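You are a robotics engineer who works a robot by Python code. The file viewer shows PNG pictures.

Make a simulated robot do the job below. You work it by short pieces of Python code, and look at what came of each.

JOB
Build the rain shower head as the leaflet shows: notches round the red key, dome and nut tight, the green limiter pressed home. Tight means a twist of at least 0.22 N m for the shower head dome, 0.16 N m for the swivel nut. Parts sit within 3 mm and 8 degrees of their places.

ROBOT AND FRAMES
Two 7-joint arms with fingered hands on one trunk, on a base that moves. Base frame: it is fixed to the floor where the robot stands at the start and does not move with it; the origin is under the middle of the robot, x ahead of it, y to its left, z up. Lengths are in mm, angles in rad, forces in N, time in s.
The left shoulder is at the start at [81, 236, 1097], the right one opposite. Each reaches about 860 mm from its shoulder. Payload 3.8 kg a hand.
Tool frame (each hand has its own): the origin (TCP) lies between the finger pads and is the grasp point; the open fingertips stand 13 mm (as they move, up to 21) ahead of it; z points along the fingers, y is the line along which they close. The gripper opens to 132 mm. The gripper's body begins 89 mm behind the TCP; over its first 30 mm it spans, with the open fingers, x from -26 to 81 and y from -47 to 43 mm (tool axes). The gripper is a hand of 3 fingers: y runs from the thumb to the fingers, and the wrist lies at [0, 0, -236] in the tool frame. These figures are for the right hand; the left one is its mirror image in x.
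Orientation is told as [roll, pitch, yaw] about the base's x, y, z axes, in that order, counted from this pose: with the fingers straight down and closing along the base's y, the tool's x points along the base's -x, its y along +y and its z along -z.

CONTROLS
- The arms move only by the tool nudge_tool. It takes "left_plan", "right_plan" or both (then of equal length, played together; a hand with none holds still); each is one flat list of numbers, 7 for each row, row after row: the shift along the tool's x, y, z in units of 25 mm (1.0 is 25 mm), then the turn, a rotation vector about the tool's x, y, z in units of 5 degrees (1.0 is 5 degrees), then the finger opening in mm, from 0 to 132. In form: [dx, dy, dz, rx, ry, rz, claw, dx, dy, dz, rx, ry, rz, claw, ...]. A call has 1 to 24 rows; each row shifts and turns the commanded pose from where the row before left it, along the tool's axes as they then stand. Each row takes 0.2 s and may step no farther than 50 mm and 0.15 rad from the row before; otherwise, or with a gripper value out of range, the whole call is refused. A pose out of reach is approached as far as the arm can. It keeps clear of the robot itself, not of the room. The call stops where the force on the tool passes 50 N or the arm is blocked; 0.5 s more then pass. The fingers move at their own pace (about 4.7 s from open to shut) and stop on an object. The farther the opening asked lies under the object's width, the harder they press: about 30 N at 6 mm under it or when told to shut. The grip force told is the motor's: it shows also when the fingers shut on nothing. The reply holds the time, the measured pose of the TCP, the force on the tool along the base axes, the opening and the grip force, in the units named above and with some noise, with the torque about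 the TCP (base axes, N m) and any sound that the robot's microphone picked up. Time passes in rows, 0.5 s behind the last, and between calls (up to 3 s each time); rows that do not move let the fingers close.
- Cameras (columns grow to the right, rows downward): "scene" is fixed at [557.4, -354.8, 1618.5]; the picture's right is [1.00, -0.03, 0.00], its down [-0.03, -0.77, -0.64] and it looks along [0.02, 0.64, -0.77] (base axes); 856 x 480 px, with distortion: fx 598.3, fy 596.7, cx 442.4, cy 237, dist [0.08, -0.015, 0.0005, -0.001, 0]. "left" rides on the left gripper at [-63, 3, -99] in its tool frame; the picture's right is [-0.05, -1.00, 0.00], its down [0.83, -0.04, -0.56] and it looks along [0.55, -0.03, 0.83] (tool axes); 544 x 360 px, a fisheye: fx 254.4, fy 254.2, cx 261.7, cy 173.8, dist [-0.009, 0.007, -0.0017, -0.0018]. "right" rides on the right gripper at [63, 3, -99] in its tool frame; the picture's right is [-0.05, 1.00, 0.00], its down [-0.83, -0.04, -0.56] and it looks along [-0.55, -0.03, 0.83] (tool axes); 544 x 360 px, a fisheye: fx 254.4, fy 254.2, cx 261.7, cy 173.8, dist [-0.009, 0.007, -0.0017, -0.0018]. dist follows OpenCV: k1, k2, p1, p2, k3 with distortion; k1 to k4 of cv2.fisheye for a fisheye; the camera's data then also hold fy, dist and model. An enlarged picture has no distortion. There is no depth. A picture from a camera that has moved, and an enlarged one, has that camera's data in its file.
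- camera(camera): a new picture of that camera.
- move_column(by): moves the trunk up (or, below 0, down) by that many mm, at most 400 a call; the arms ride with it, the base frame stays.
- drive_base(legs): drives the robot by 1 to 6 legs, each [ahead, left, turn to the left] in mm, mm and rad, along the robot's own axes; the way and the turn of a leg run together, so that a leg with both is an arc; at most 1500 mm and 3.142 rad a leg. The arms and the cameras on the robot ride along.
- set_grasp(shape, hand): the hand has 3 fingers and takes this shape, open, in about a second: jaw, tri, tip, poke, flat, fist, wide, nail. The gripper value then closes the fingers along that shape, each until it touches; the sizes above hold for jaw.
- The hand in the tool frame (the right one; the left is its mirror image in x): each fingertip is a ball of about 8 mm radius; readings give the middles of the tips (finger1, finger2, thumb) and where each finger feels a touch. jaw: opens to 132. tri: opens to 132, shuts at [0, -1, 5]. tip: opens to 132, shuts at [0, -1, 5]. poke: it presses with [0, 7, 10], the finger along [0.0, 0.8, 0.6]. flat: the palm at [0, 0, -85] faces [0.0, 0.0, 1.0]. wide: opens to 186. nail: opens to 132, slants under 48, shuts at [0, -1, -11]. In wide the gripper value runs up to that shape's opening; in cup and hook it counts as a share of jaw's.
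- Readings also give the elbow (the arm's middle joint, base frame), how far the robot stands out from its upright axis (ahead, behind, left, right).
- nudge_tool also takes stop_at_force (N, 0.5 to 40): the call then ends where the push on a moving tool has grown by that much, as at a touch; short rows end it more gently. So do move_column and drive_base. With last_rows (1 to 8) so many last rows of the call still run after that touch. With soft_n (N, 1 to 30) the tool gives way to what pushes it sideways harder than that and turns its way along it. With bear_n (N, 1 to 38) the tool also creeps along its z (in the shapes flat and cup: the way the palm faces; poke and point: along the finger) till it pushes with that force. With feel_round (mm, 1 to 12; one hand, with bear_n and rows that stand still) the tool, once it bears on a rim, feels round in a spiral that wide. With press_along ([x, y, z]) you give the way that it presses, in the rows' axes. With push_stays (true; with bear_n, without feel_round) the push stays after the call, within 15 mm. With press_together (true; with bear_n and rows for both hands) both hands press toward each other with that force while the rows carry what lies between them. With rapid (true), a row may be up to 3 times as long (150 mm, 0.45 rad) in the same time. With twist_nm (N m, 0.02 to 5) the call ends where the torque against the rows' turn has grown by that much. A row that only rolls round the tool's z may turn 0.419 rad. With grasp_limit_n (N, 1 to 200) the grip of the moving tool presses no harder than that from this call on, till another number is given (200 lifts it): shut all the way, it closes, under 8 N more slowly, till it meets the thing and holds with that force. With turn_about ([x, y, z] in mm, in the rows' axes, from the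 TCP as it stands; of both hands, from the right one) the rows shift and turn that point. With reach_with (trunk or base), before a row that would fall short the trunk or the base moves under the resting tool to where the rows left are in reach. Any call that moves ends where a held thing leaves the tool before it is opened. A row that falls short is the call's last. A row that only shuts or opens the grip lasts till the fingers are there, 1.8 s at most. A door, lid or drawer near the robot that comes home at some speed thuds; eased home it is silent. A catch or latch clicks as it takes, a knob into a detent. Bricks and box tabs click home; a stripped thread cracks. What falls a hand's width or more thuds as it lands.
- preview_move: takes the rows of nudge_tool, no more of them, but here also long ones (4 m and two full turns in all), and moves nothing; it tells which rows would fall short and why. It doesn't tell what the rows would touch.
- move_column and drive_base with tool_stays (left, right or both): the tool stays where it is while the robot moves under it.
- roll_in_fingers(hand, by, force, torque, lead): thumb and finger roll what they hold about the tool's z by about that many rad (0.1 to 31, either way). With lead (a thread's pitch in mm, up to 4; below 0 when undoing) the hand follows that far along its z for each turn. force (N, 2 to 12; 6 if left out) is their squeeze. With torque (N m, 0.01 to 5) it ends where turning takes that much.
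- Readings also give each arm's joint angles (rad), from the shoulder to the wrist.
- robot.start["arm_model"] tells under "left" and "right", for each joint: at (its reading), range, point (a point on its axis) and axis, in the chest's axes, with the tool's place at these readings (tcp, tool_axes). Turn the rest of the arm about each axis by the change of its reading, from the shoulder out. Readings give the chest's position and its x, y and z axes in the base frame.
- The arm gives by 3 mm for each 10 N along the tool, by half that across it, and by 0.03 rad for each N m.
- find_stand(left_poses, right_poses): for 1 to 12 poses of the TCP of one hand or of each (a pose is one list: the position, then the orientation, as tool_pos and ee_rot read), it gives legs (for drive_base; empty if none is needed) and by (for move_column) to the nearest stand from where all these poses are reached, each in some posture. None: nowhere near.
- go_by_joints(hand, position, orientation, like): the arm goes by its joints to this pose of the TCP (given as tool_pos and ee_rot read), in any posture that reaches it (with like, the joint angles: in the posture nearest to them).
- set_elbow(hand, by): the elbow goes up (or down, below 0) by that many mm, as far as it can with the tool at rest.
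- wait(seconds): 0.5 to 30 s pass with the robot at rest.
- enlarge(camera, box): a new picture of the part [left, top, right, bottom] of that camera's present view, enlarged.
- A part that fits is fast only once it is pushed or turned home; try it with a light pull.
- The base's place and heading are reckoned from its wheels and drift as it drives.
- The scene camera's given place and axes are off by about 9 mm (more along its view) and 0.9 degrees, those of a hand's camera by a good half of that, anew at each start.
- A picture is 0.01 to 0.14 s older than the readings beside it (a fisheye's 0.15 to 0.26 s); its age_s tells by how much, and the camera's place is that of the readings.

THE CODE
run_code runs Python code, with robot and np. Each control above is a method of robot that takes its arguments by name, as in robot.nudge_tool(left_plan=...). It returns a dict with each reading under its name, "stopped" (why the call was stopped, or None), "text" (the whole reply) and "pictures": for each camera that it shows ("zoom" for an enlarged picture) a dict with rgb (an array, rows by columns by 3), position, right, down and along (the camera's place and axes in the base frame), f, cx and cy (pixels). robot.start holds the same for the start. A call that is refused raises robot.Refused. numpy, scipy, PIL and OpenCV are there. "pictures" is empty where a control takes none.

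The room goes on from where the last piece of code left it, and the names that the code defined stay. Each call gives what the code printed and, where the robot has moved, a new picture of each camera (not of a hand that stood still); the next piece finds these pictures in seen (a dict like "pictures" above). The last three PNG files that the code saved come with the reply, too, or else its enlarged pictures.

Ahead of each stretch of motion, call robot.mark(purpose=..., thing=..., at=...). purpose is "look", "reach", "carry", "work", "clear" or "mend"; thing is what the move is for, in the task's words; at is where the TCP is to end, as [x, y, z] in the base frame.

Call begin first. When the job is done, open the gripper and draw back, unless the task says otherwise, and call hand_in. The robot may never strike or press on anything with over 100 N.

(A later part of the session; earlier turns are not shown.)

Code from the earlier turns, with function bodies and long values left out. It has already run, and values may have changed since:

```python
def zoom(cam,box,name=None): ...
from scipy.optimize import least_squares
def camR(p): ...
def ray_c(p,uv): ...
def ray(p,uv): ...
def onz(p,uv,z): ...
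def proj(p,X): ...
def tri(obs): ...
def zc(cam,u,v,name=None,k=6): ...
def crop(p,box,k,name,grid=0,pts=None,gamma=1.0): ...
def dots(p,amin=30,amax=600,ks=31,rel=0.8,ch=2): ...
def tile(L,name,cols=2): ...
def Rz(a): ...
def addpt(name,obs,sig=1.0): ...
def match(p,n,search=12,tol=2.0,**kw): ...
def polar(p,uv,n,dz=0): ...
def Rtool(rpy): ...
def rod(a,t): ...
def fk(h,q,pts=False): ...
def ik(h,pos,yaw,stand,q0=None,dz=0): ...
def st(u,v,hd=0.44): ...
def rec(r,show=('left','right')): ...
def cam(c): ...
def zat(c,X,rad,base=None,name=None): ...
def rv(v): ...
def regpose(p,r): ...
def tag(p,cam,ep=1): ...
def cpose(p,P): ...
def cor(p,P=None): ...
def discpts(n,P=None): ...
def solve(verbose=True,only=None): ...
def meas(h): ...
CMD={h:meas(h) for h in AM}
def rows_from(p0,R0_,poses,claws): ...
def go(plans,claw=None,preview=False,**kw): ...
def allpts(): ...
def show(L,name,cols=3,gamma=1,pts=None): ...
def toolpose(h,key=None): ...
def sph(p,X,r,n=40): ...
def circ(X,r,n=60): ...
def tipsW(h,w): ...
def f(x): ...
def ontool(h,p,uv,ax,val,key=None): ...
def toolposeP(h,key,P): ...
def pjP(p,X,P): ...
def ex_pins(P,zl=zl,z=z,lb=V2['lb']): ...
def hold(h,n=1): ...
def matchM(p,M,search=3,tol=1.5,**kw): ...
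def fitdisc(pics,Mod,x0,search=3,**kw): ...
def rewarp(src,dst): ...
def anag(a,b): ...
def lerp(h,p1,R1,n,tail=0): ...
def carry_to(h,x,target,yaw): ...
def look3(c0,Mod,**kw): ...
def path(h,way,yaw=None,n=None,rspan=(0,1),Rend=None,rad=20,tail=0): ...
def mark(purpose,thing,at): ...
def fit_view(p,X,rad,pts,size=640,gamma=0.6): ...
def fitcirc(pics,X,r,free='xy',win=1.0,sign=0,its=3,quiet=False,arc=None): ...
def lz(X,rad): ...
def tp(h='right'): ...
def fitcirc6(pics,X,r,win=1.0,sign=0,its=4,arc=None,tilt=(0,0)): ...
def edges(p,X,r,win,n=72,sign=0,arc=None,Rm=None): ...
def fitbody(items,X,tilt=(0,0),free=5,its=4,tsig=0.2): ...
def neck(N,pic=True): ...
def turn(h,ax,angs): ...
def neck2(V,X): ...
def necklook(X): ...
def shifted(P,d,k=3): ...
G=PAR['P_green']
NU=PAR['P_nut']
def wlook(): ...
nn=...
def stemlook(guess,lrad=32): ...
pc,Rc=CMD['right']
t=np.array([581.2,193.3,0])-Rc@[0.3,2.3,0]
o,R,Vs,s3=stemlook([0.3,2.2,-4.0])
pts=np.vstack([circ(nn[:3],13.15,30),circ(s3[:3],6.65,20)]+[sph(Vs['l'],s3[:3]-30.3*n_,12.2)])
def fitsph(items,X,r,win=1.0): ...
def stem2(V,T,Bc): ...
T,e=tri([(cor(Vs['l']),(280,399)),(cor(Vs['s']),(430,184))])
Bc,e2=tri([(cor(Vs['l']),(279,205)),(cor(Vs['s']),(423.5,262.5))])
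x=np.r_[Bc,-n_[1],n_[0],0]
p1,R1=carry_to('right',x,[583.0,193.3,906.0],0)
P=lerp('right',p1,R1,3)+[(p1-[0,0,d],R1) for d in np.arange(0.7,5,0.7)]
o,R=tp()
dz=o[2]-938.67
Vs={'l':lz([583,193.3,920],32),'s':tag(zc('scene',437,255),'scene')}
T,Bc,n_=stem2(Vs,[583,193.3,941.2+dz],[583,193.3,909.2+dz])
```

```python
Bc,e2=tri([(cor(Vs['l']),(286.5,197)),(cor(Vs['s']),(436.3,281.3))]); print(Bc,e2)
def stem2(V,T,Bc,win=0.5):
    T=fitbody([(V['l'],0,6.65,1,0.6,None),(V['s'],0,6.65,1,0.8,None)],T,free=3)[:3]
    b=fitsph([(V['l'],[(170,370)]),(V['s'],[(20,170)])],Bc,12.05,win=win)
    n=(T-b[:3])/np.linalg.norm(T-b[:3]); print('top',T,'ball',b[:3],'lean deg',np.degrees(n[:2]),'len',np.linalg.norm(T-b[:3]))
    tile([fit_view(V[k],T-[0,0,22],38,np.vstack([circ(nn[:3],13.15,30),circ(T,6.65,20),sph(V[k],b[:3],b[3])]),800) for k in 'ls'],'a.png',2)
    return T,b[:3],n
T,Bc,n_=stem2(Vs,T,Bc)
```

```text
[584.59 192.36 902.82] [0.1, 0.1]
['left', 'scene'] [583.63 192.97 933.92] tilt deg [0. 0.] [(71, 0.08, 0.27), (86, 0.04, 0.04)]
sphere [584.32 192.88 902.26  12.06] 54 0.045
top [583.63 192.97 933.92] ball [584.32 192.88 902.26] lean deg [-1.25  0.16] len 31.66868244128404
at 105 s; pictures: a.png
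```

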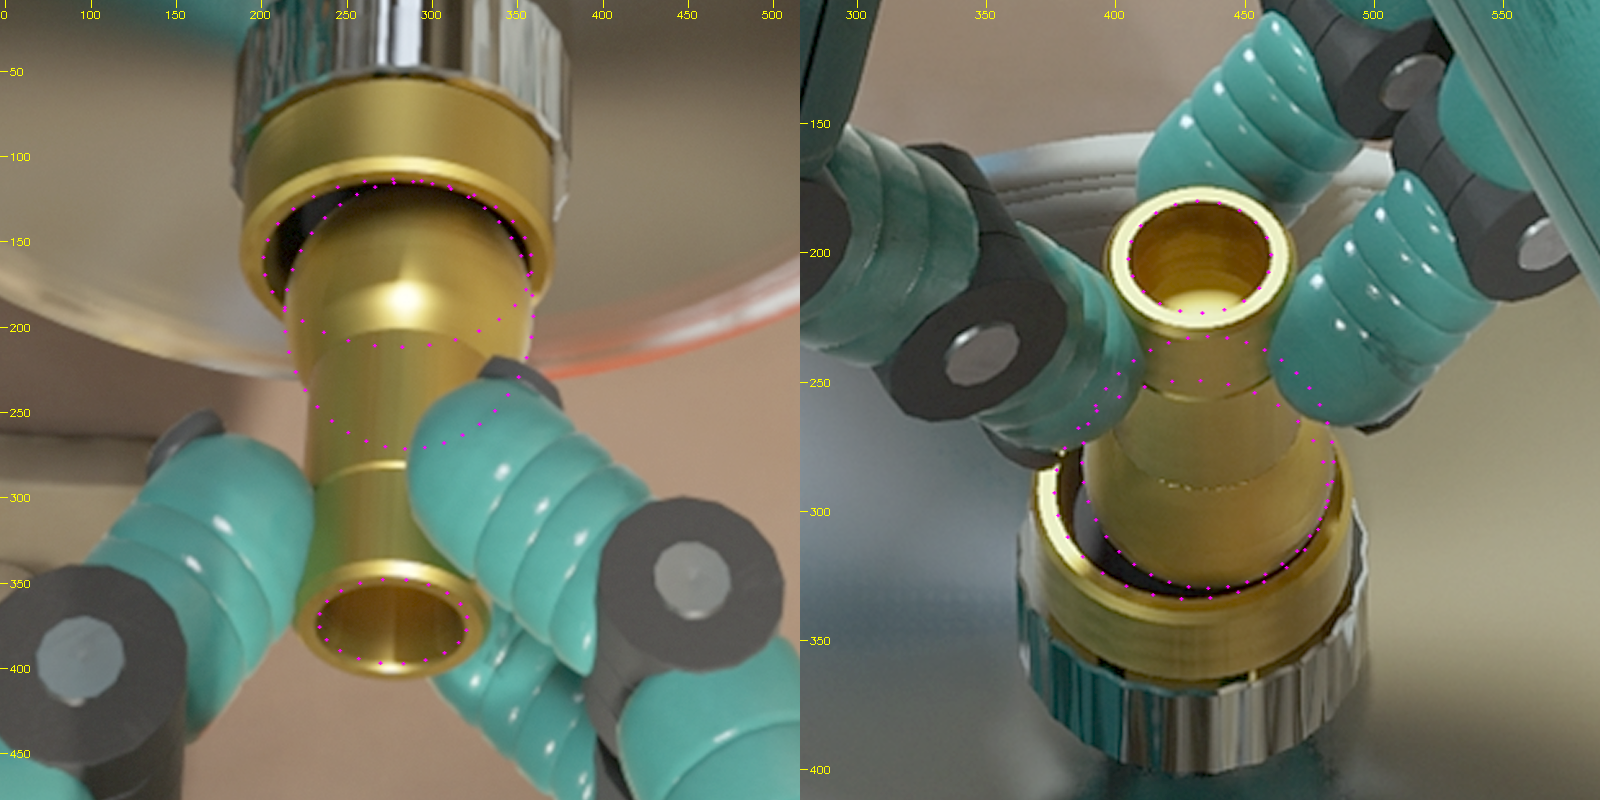

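```python
CMD['right']=(np.array([p1[0],p1[1],930.6]),R1)
x=np.r_[Bc,-n_[1],n_[0],0]
p1,R1=carry_to('right',x,[582.7,193.25,903.1],0)
P=[(CMD['right'][0]+[0,0,0.8],CMD['right'][1]),(p1,R1),(p1,R1)]+[(p1-[0,0,d],R1) for d in (0.6,1.1,1.1)]
r=go({'right':P})
Vs={'l':lz([583,193.3,920],32),'s':tag(zc('scene',437,255),'scene')}
T,Bc,n_=stem2(Vs,[582.8,193.25,933.9],[582.9,193.2,902.3],0.6)
```

```text
t 106.5 stopped: None
  right pos [578.7, 194.3, 932.0] rot [0.027, -0.006, -1.135] F [-0.4, -0.3, -0.2] T [0.03, 0.0, 0.01] w 10.9 gf 9.5
    tips [[12.0, 11.1, 4.5], [-12.1, 12.7, 3.8], [-1.1, -12.5, 3.3]] q [1.934, 0.857, -1.138, 1.979, 1.674, -1.688, 1.522]
  extra {'right_touch': [[6.0, 7.7, 4.8], [-7.2, 7.7, 4.3], [-0.7, -5.4, 3.6]], "right joints allow a turn about the tool's z of": [1.396, -4.538]}
    err [0.35 1.19 1.56] [-1.02  0.78 -4.81]
['left', 'scene'] [582.15 193.93 934.59] tilt deg [0. 0.] [(84, 0.07, 0.09), (86, 0.03, 0.05)]
sphere [583.16 194.21 902.42  12.09] 55 0.066
top [582.15 193.93 934.59] ball [583.16 194.21 902.42] lean deg [-1.79 -0.5 ] len 32.18898970079367
at 107 s; pictures: scene, a.png
```

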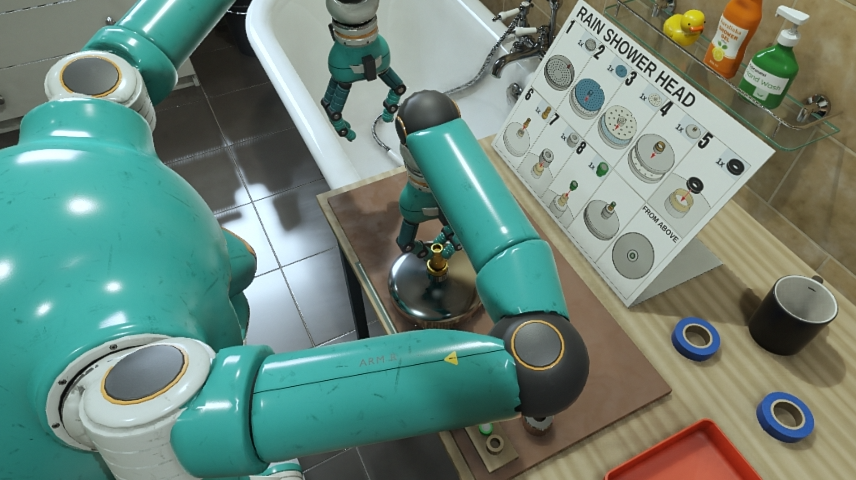

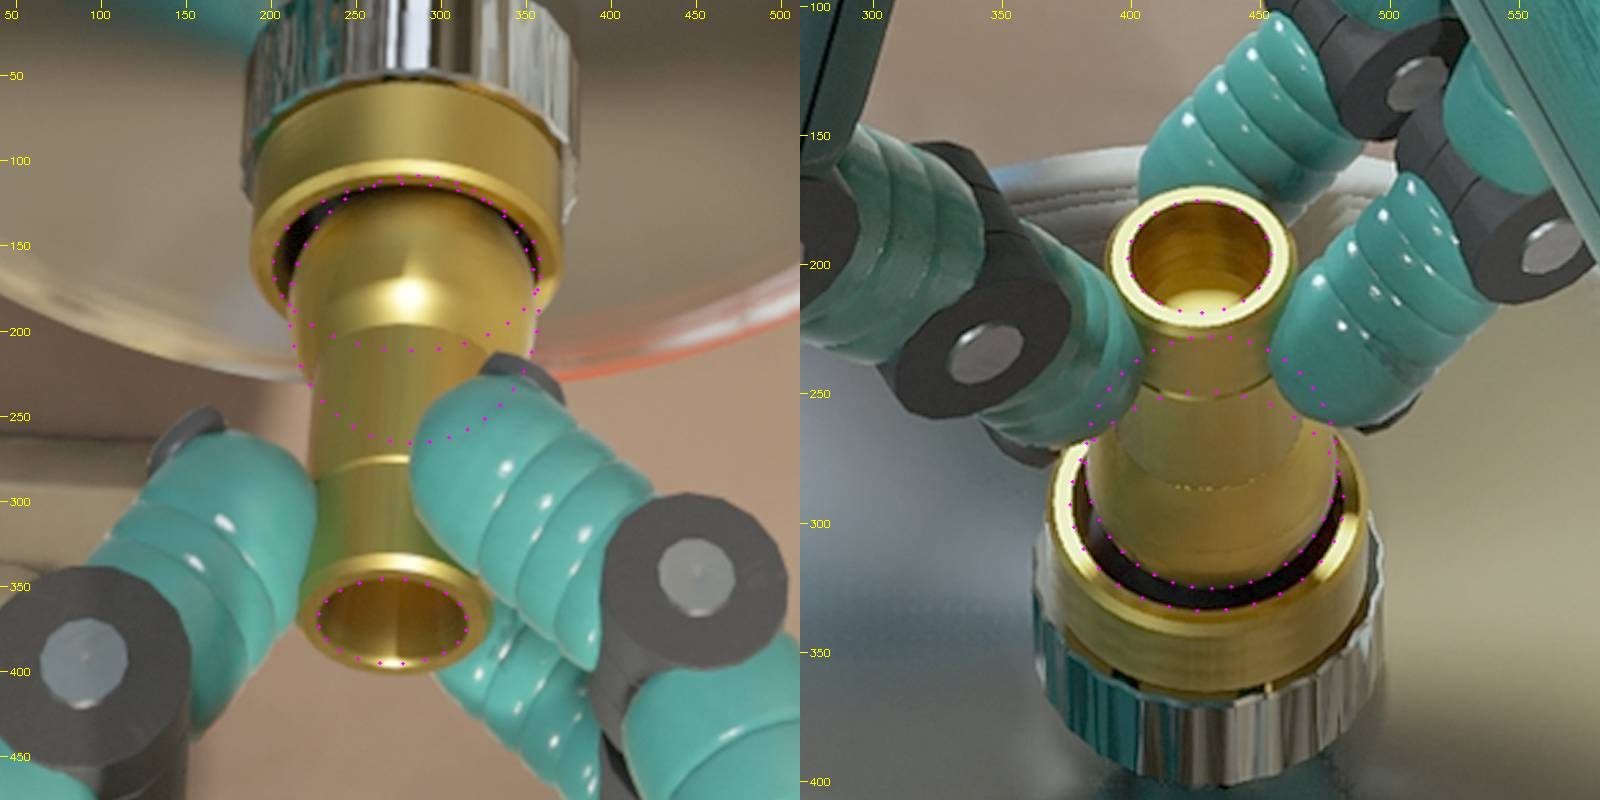

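```python
pc,Rc=CMD['right']; pn=pc+[-0.55,-0.75,0]
r=go({'right':[(pn,Rc),(pn-[0,0,0.6],Rc),(pn-[0,0,0.6],Rc),(pn-[0,0,0.6],Rc)]},{'right':[0,0,0,28]})
Vs={'l':lz([583,193.3,920],32),'s':tag(zc('scene',437,255),'scene')}
T,Bc,n_=stem2(Vs,[582.9,193.4,934.2],[582.9,193.4,902.3],0.6)
```

```text
t 108.2 stopped: None
  right pos [578.3, 192.3, 931.5] rot [0.027, -0.006, -1.135] F [0.5, -0.3, 0.1] T [0.01, -0.04, -0.01] w 28.9 gf 0.0
    tips [[11.0, 22.5, 5.4], [-11.9, 22.9, 4.3], [-0.4, -21.8, 3.6]] q [1.932, 0.86, -1.138, 1.983, 1.674, -1.688, 1.522]
  extra {'left_mean force': [0.18, -0.02, -0.08], 'right_mean force': [0.1, -0.11, 0.18], "right joints allow a turn about the tool's z of": [1.396, -4.538]}
    err [ 0.5  -0.06  1.66] [-1.02  0.78 -4.81]
['left', 'scene'] [583.29 192.92 934.11] tilt deg [0. 0.] [(78, 0.05, 0.06), (86, 0.03, 0.03)]
sphere [583.24 193.07 901.91  12.04] 56 0.056
top [583.29 192.92 934.11] ball [583.24 193.07 901.91] lean deg [ 0.09 -0.28] len 32.199086875903184
at 108 s; pictures: scene, right, a.png
```

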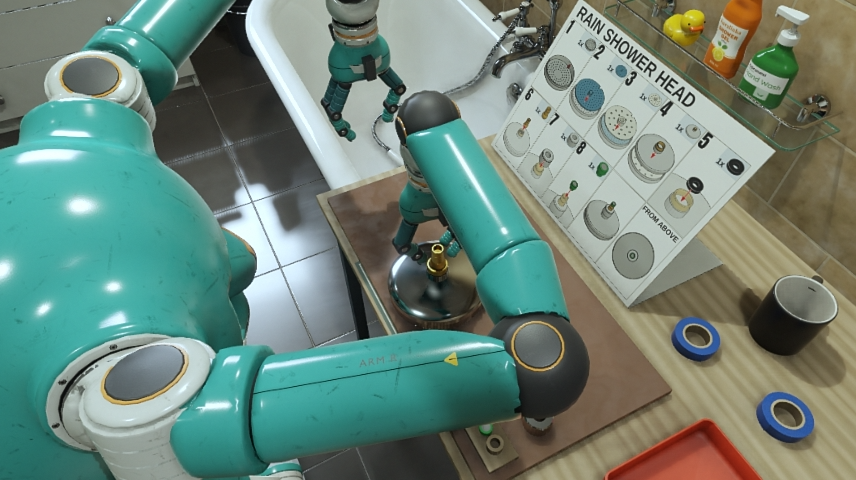

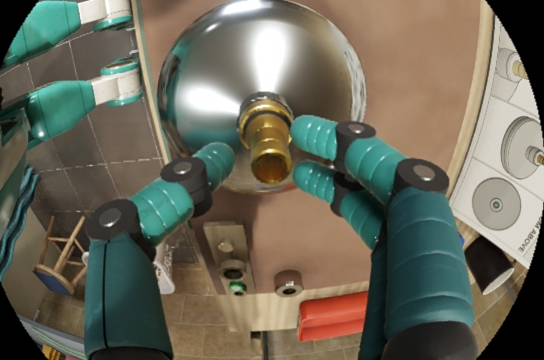

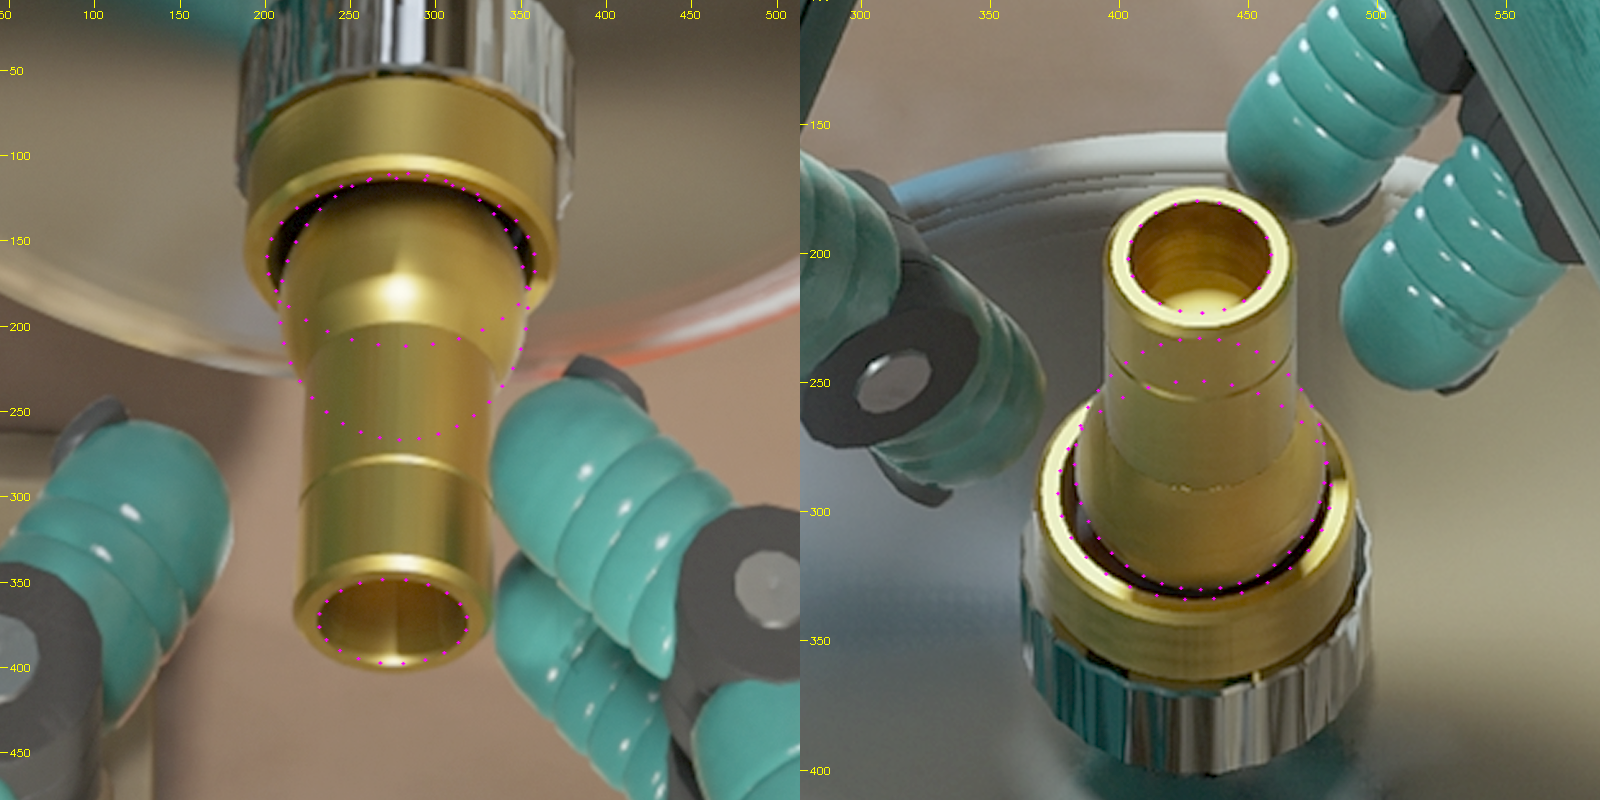

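```python
ln=lz(NU,35); n2=fitbody([(ln,0,9.5,0,1.2,None)],[707.6,-26,855.5],free=2)
pc,Rc=CMD['right']; CMD['right']=(pc+[0.3,0.2,1.2],Rc); pc=CMD['right'][0]
yw=1.1; Rg=Rtool([0,0,yw]); g=np.array([706.6,-25.4,0])-Rg@[0.3,2,0]
mark('reach','swivel nut',[g[0],g[1],851])
P1=[(pc+[0,0,d],Rc) for d in (3,11,23)]
CMD0=CMD['right']; CMD['right']=P1[-1]
P2=path('right',[[pc[0]+3,pc[1]-5,972],[g[0]-15,g[1]+25,945],[g[0],g[1],876]],yw,n=19,tail=2); CMD['right']=CMD0
r=go({'right':P1+P2},{'right':50})
o,R=tp(); zn=zat('right',NU,32); n3=fitbody([(zn,0,9.5,0,1.5,None)],[706.6,-25.4,856]); print(o,'in tool',R.T@(n3[:3]-o))
show([zn,ln],'a.png',2,pts=circ(n3[:3],9.5),gamma=0.7)
```

```text
['left'] [707.52 -25.7  855.5 ] tilt deg [0. 0.] [(100, -0.09, 0.11)]
t 113.1 stopped: None
  right pos [708.0, -24.7, 877.5] rot [0.003, 0.0, 1.093] F [0.6, 0.2, 0.2] T [-0.01, 0.0, 0.01] w 50.4 gf 0.0
    tips [[11.6, 32.9, 4.7], [-12.1, 33.4, 4.5], [-0.4, -33.0, 3.9]] q [1.443, 1.478, -0.915, 2.0, 1.63, -1.576, -1.377]
  extra {'left_mean force': [0.14, -0.03, -0.13], 'right_mean force': [0.29, -0.2, 0.32], "right joints allow a turn about the tool's z of": [4.363, -1.571]}
    err [-0.52  1.34  1.5 ] [ 1.37  2.67 -7.  ]
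['right'] [706.17 -25.71 856.13] tilt deg [-0.01 -0.14] [(86, 0.01, 0.07)]
[707.66 -25.17 877.18] in tool [ 1.18  0.98 21.05]
at 113 s; pictures: scene, right, a.png
```

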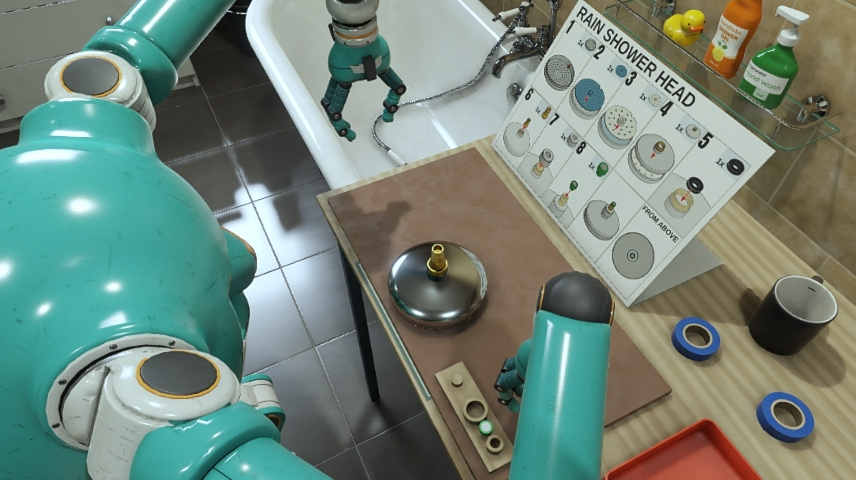

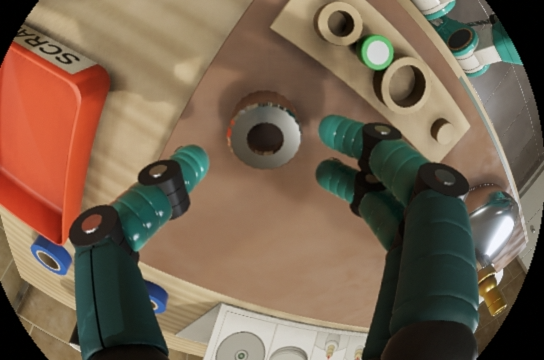

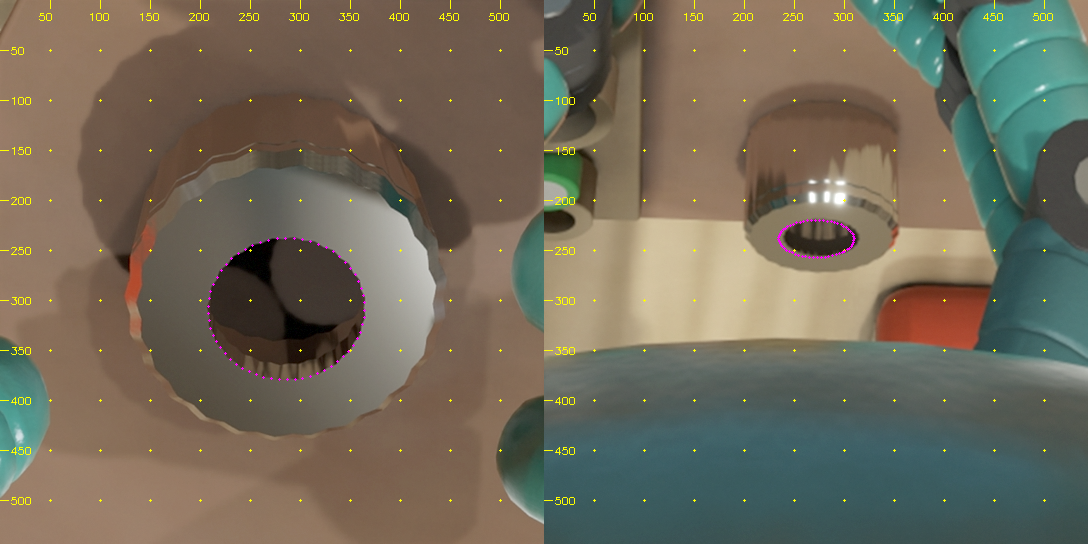

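```python
VG={'s':tag(zc('scene',480,420),'scene'),'l':lz(G,40),'r':zat('right',G,40)}
G2=fitcirc([VG['s'],VG['l']],[636.9,-39.9,855.8],6.0,'xyz',sign=(-1,0,-1),win=1.2)[:3]
CU2=fitcirc([VG['s']],[646.8,-59.5,851.6],6.6,'xy',sign=1,win=1.2)[:3]
BC2=fitcirc([VG['s'],VG['l']],[625.7,-14,851],12.6,'xyzr',sign=1,win=1.2)[:3]
pc,Rc=CMD['right']; pg=pc+Rc@[0.9,-1.0,0]; pg[2]=850.3
r=go({'right':lerp('right',pg,Rc,4)},{'right':46})
r=go({'right':hold('right',1)},{'right':0},grasp_limit_n=20)
o,R=tp(); zn=zat('right',NU,30); n3=fitbody([(zn,0,9.5,0,1.2,None)],o+R@[0.3,2,-4.8]); print(o,'in tool',R.T@(n3[:3]-o))
show([zn,VG['l'],VG['r']],'a.png',3,pts=np.vstack([circ(n3[:3],9.5),circ(G2,6,20),circ(CU2,6.6,20),circ(BC2,12.6,30)]),gamma=0.7)
```

```text
['scene', 'left'] [637.1  -39.66 855.48   6.  ] n 144 med 0.072
['scene'] [647.17 -59.21 851.6    6.6 ] n 72 med 0.018
['scene', 'left'] [625.51 -14.11 851.44  12.19] n 144 med 0.083
t 114.2 stopped: None
  right pos [707.9, -26.7, 850.2] rot [0.005, 0.0, 1.093] F [-0.5, 0.3, 0.5] T [-0.02, 0.02, 0.0] w 46.6 gf 0.0
    tips [[11.5, 31.5, 5.2], [-12.4, 30.8, 5.0], [-0.1, -32.2, 4.6]] q [1.396, 1.464, -0.934, 2.002, 1.585, -1.529, -1.377]
  extra {"right joints allow a turn about the tool's z of": [4.363, -1.571]}
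    err [-1.1  0.6 -0.1] [ 2.28  4.45 -7.  ]
t 115.6 stopped: None
  right pos [708.1, -26.9, 850.5] rot [0.003, 0.0, 1.093] F [0.2, -0.2, -0.1] T [0.0, -0.01, 0.0] w 33.4 gf 19.5
    tips [[11.3, 22.3, 4.8], [-11.3, 24.4, 4.3], [0.2, -23.7, 3.1]] q [1.396, 1.464, -0.934, 2.002, 1.583, -1.529, -1.377]
  extra {'left_mean force': [-0.1, -0.16, -0.09], 'right_mean force': [0.1, -0.05, 0.09], 'right_touch': [[9.4, 19.3, 4.7], [-9.2, 19.9, 3.6], [0.2, -17.2, 2.8]], "right joints allow a turn about the tool's z of": [4.363, -1.571]}
    err [-0.9  0.4  0.2] [ 1.37  2.67 -7.  ]
['right'] [706.82 -25.72 856.61] tilt deg [-0.28 -0.09] [(84, 0.0, 0.07)]
[707.85 -26.58 850.78] in tool [-0.29  1.33 -5.83]
at 116 s; pictures: scene, right, a.png
```

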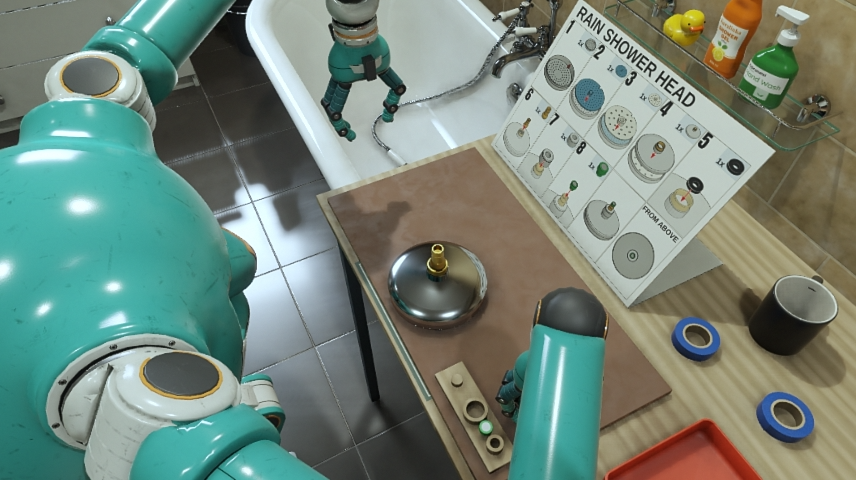

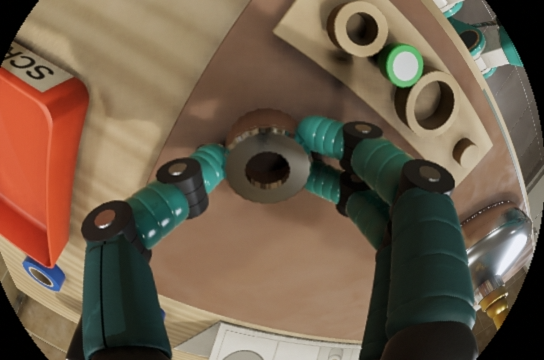

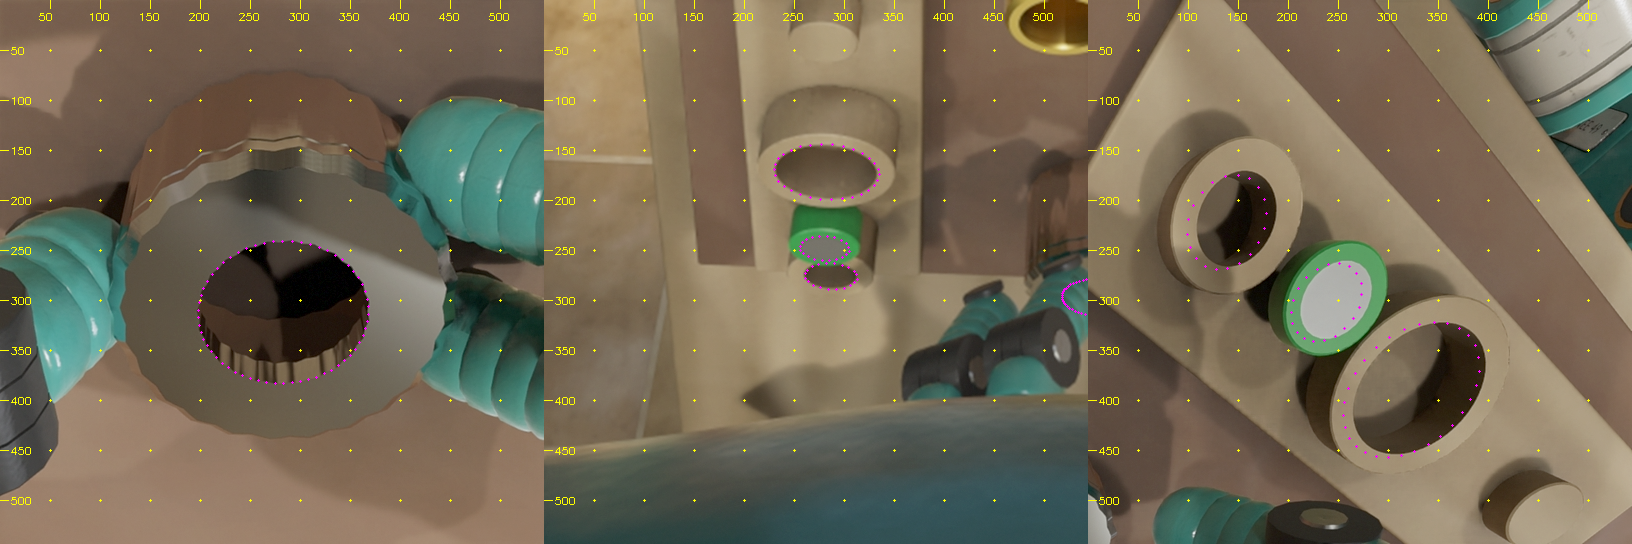

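```python
pc,Rc=CMD['right']; yw=3.05; Rend=Rtool([0,0,yw]); t=np.array([582.2,192.3,0])-Rend@[-0.3,1.4,0]
mark('carry','swivel nut',[t[0],t[1],912])
P=path('right',[[pc[0],pc[1],895],[t[0]+35,t[1]-60,972],[t[0],t[1],975],[t[0],t[1],936]],yw,n=20,rspan=(0.05,0.9),tail=2,rad=14)
print(np.array([p for p,_ in P])[12:])
r=go({'right':P})
def nutlook(guess=(-0.3,1.4,-5.8)):
    o,R=tp(); X=o+R@np.array(guess); V={'r':zat('right',X-[0,0,3],26),'l':lz(X-[0,0,15],36),'s':tag(zc('scene',437,255),'scene')}
    x=fitbody([(V['r'],0,9.5,0,1.0,None)],X); print('tcp',o,'in tool',R.T@(x[:3]-o))
    tile([fit_view(V[k],x[:3]-[0,0,d],rad,circ(x[:3],9.5,30) if k=='r' else np.vstack([circ([T[0],T[1],x[2]-1],9.5,30),circ(T,6.65,20)])) for k,d,rad in (('r',3,24),('l',15,36),('s',15,36))],'a.png',3)
    return o,R,V,x
o,R,Vn,n3=nutlook()
```

```text
[[615.87 136.56 970.2 ]
 [604.87 155.52 972.85]
 [594.79 172.82 973.19]
 [586.28 187.4  969.06]
 [583.11 192.84 956.34]
 [582.63 193.67 945.41]
 [582.63 193.67 938.44]
 [582.63 193.67 936.  ]
 [582.63 193.67 936.  ]
 [582.63 193.67 936.  ]]
t 120.3 stopped: None
  right pos [581.7, 194.7, 937.0] rot [-0.002, -0.001, 3.043] F [-0.1, 0.7, 0.1] T [0.02, 0.02, 0.01] w 33.4 gf 20.0
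    tips [[11.3, 22.3, 4.8], [-11.3, 24.4, 4.3], [0.2, -23.7, 3.1]] q [1.895, 0.84, -1.077, 1.941, 1.681, -1.74, -2.683]
  extra {'left_mean force': [0.01, -0.08, 0.17], 'right_mean force': [0.17, 0.02, -0.59], 'right_touch': [[9.2, 18.4, 5.0], [-8.9, 20.0, 3.6], [-0.2, -17.4, 3.2]], "right joints allow a turn about the tool's z of": [5.76, -0.175]}
    err [-0.93  1.03  1.  ] [ 2.09  0.81 -7.  ]
['right'] [578.99 192.91 939.43] tilt deg [0.92 2.91] [(95, -0.02, 0.1)]
tcp [581.21 194.08 936.38] in tool [-2.1   1.38 -3.05]
at 120 s; pictures: scene, right, a.png
```

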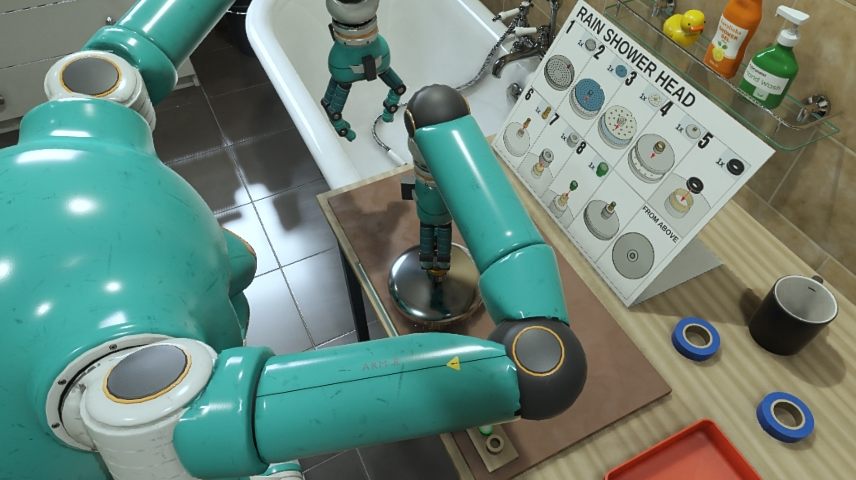

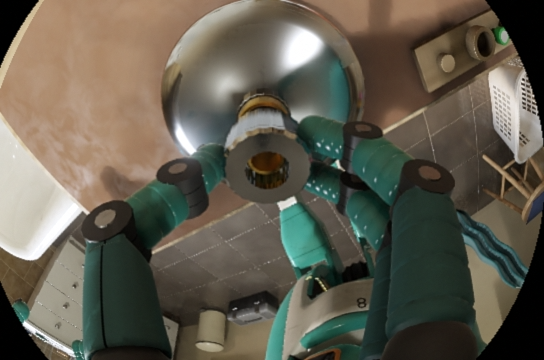

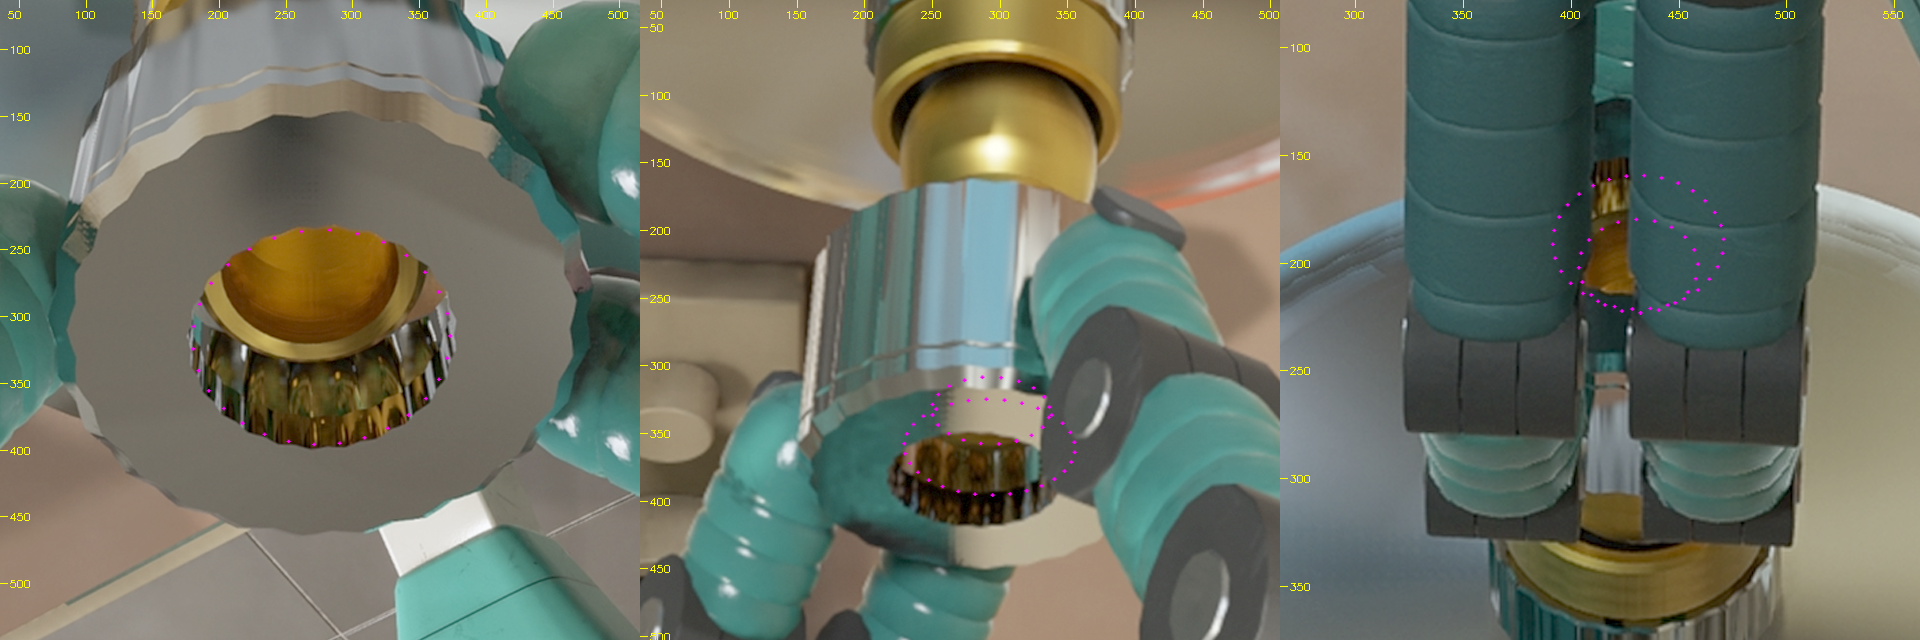

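```python
X,e=tri([(cor(Vn['l']),(279,383)),(cor(Vn['s']),(419,182))]); print(X,e)
nl=fitbody([(Vn['l'],0,9.5,1,0.7,None)],X,free=2)
Xr=o+R@[-0.29,1.33,-5.83]; n4=fitcirc([Vn['r']],Xr,9.6,'xyr',win=0.6); print('in tool',R.T@(n4[:3]-o))
sr=fitbody([(Vn['r'],0,6.65,1,1.0,(1.7,4.5))],[583,193,934.1],free=3); sr2=fitcirc([Vn['r']],[583,193,934.1],6.65,'xyr',sign=1,arc=(1.7,4.5))
print('right cam offset',n4[:3]-sr[:3],n4[:3]-sr2[:3],' outside',nl[:3]-T)
tile([anag(rewarp(zn,Vn['r']),Vn['r']['rgb']),fit_view(Vn['r'],sr2[:3],20,np.vstack([circ(sr2[:3],sr2[3],30),circ(n4[:3],n4[3],30)]),816),fit_view(Vn['l'],nl[:3]-[0,0,10],30,np.vstack([circ(nl[:3],9.5,30),circ(nl[:3]-[0,0,23.7],20,60),circ(nl[:3]-[0,0,1.5],20,60)]),816)],'a.png',3)
```

```text
[580.89 192.62 942.28] [0.5, 0.5]
['left'] [581.8  192.5  942.28] tilt deg [0. 0.] [(77, -0.16, 0.17)]
['right'] [580.79 192.73 942.21   9.43] n 66 med 0.094
in tool [-0.3   1.37 -5.83]
['right'] [582.76 193.1  935.2 ] tilt deg [0. 0.] [(43, -0.0, 0.01)]
['right'] [582.12 193.18 934.1    6.73] n 62 med 0.008
right cam offset [-1.98 -0.38  7.02] [-1.33 -0.46  8.11]  outside [-1.48 -0.42  8.17]
at 120 s; pictures: none, as the robot has not moved
```

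```python
pc,Rc=CMD['right']; pn=pc+[1.45,0.5,-2.3]
r=go({'right':[(pn+[0,0,1.3],Rc),(pn,Rc),(pn,Rc),(pn,Rc)]})
def nutoff():
    o,R=tp(); Xr=o+R@[-0.29,1.33,-5.83]; V={'r':zat('right',Xr-[0,0,3],26),'l':lz(Xr-[0,0,15],36)}
    n4=fitcirc([V['r']],Xr,9.45,'xy',win=0.6); print('in tool',R.T@(n4[:3]-o))
    sr=fitcirc([V['r']],[582.5,193.1,934.6],6.69,'xyz',sign=1,arc=(1.7,4.5))
    nl=fitbody([(V['l'],0,9.5,1,0.7,None)],T+n4[:3]-sr[:3],free=2)
    print('right cam offset',n4[:3]-sr[:3],' outside',nl[:3]-T)
    tile([anag(rewarp(zn,V['r']),V['r']['rgb']),fit_view(V['r'],sr[:3],20,np.vstack([circ(sr[:3],sr[3],30),circ(n4[:3],n4[3],30)]),816),fit_view(V['l'],nl[:3]-[0,0,10],30,np.vstack([circ(nl[:3],9.5,30),circ(nl[:3]-[0,0,23.7],20,60),circ(nl[:3]-[0,0,1.5],20,60)]),816)],'a.png',2)
    return V
Vn=nutoff()
```

```text
t 121.2 stopped: None
  right pos [584.5, 194.1, 933.9] rot [-0.002, -0.001, 3.043] F [0.2, 0.5, -0.7] T [0.02, -0.03, -0.05] w 33.4 gf 20.1
    tips [[11.3, 22.3, 4.8], [-11.3, 24.4, 4.3], [0.2, -23.7, 3.1]] q [1.89, 0.841, -1.08, 1.937, 1.674, -1.737, -2.69]
  extra {'left_mean force': [-0.04, 0.04, -0.4], 'right_mean force': [0.21, -0.2, -0.22], 'right_touch': [[9.1, 18.9, 5.4], [-8.5, 20.0, 4.0], [-0.8, -17.0, 3.6]], "right joints allow a turn about the tool's z of": [5.76, -0.175]}
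    err [ 0.42 -0.07  0.2 ] [ 2.09  0.81 -7.  ]
['right'] [584.   192.42 939.62   9.45] n 67 med 0.079
in tool [-0.33  1.37 -5.83]
['right'] [583.65 192.95 934.71   6.69] n 64 med 0.007
['left'] [584.1  192.55 939.02] tilt deg [0. 0.] [(30, 0.02, 0.26)]
right cam offset [ 0.35 -0.52  4.91]  outside [ 0.81 -0.36  4.91]
at 121 s; pictures: scene, a.png
```

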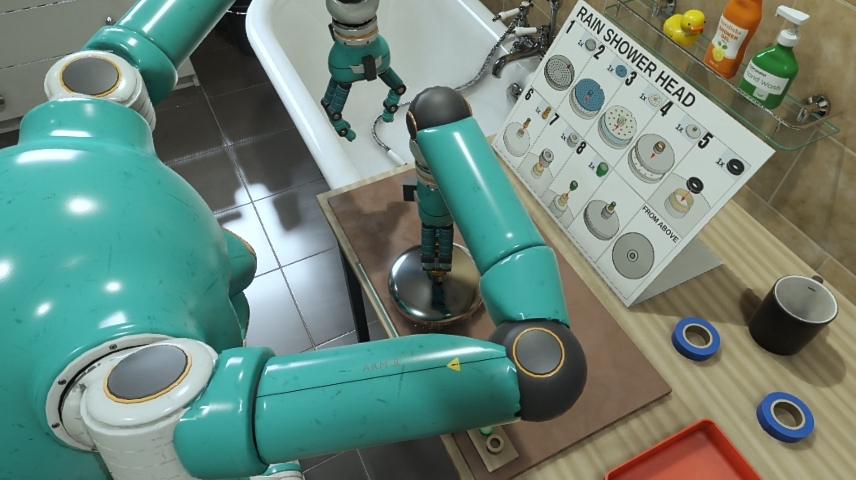

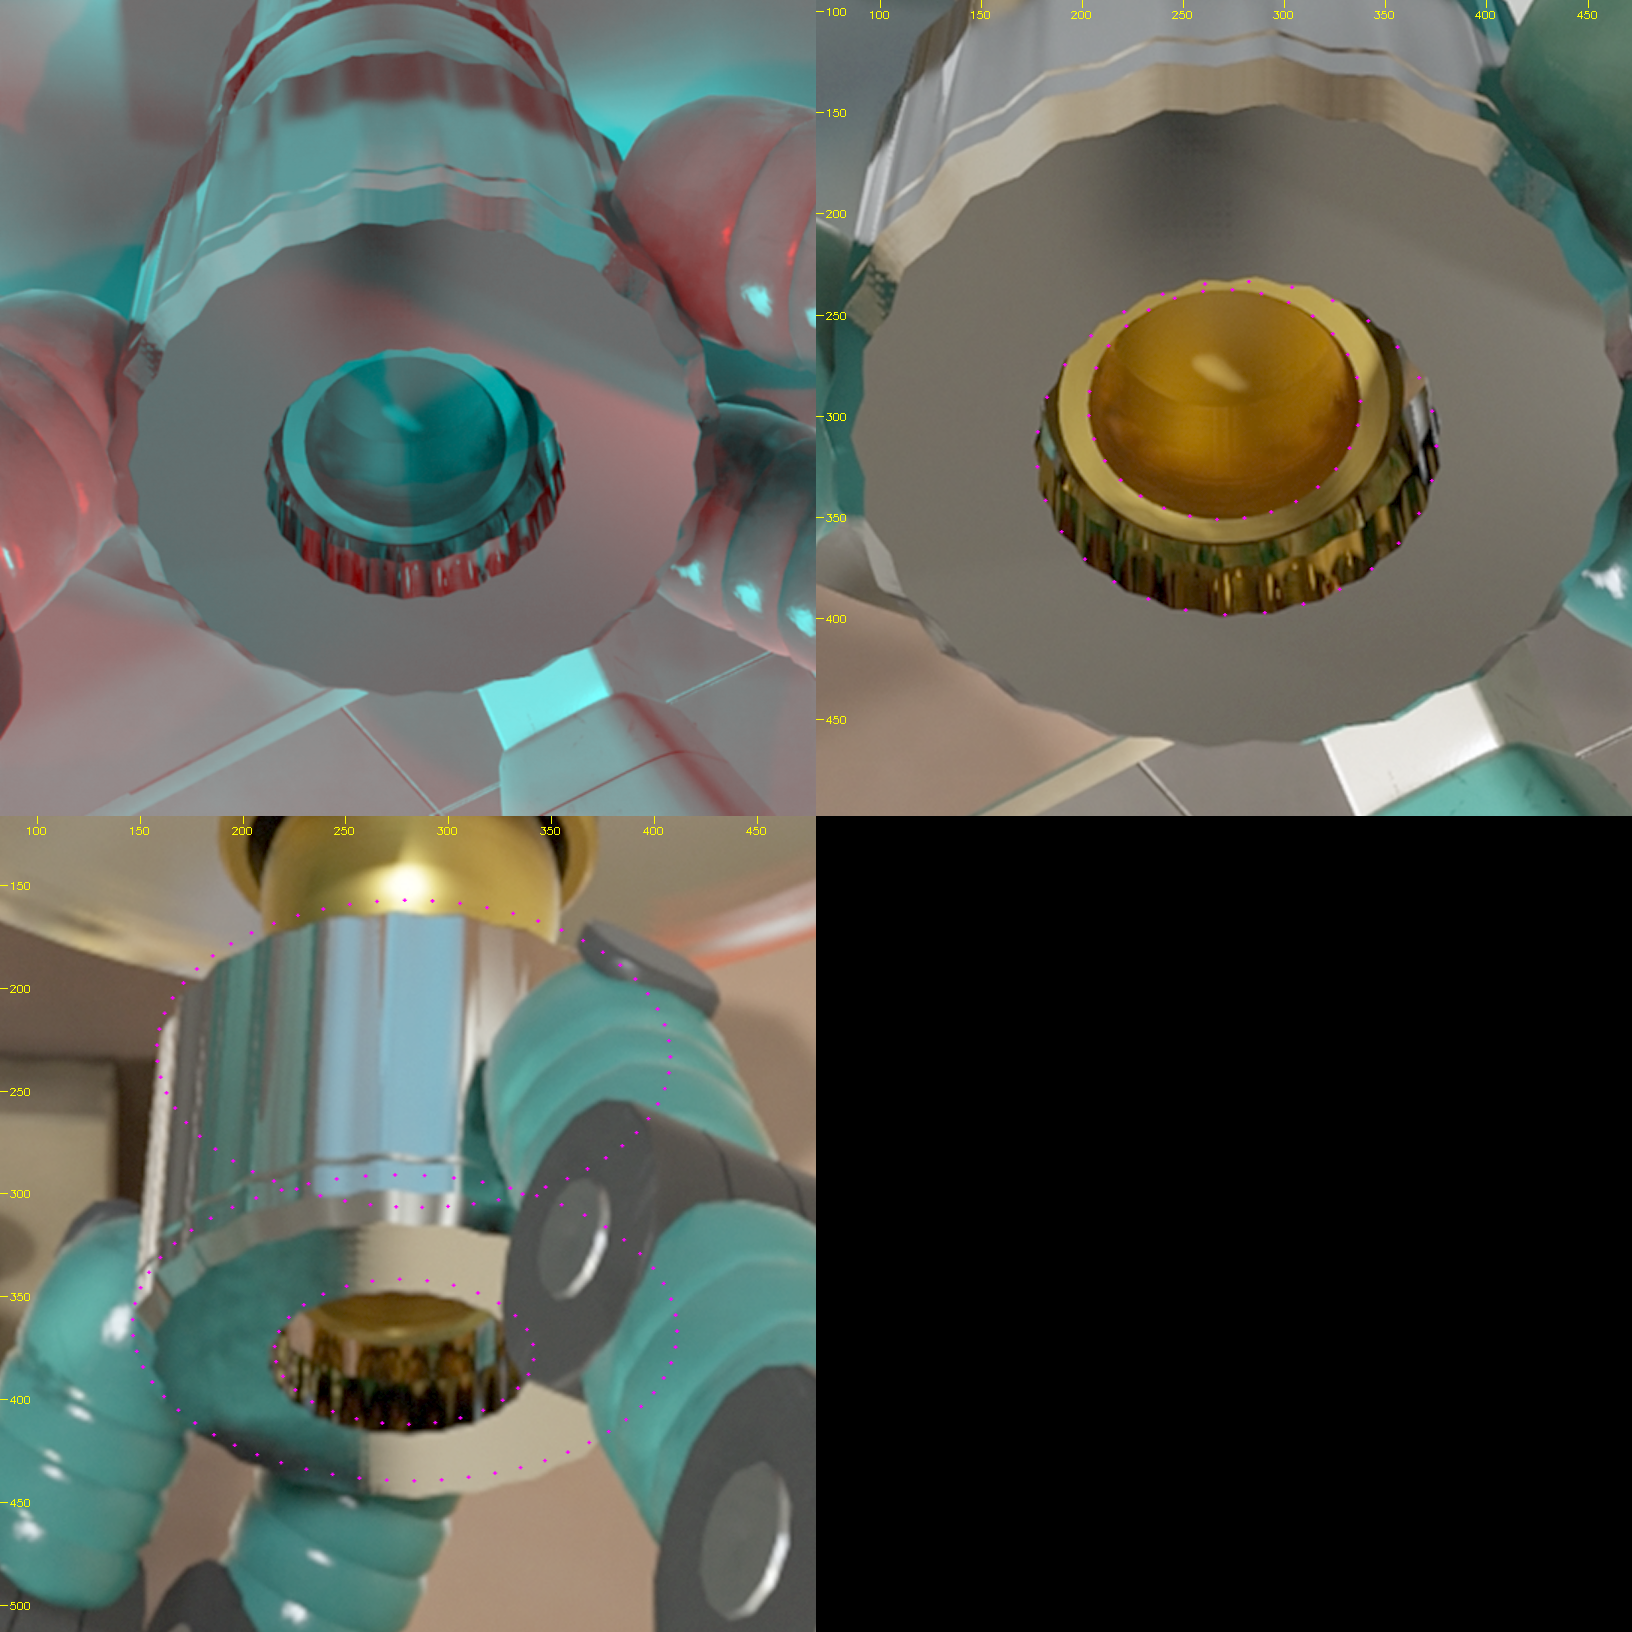

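```python
pc,Rc=CMD['right']; pn=pc+[-0.45,0.55,0]; pm=pn+[-0.4,0.25,0]
P=[(pn-[0,0,d],Rc) for d in (0.3,1.5,3,4.5,6.5,9)]+[(pm-[0,0,d],Rc) for d in (11.5,14,16,17.5,18.5,19.5,20.5,21.5,22.5,23.5,24.5,25.5)]
r=go({'right':P},stop_at_force=2.5)
def asmlook(name='a.png'):
    o,R=tp(); V={'r':zat('right',[583,193,920],32),'l':lz([583,193,910],38),'s':tag(zc('scene',437,255),'scene')}
    t=fitbody([(V['l'],0,6.65,1,0.9,None)],T,free=2)
    tile([fit_view(V[k],np.array([583,193,912.]),38,np.vstack([circ(T,6.65,20),circ(nn[:3]-[0,0,10],16,30)])) for k in 'rls'],name,3); return o,R,V
o,R,Vn=asmlook(); print(o)
```

```text
t 125.0 stopped: stopped in row 16 (right hand): the force on the tool changed by as much as was asked; the commanded pose now lies on the row's line, as far along as the tool got
  right pos [584.3, 195.5, 913.0] rot [0.0, -0.001, 3.043] F [0.3, -1.0, 1.4] T [-0.04, 0.01, 0.02] w 33.4 gf 20.2
    tips [[11.3, 22.3, 4.8], [-12.6, 24.1, 4.0], [0.2, -23.7, 3.1]] q [1.854, 0.831, -1.101, 1.948, 1.63, -1.712, -2.686]
  extra {'right_touch': [[9.1, 19.0, 6.0], [-9.2, 19.7, 3.5], [0.4, -16.8, 2.6]], "right joints allow a turn about the tool's z of": [5.76, -0.175], 'stopped in row 16 (right hand)': "the force on the tool changed by as much as was asked; the commanded pose now lies on the row's line, as far along as the tool got"}
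    err [1.07 0.53 4.8 ] [ 0.09  1.   -7.  ]
['left'] [583.28 193.   934.11] tilt deg [0. 0.] [(73, 0.02, 0.06)]
[582.77 195.52 912.91]
at 125 s; pictures: scene, right, a.png
```

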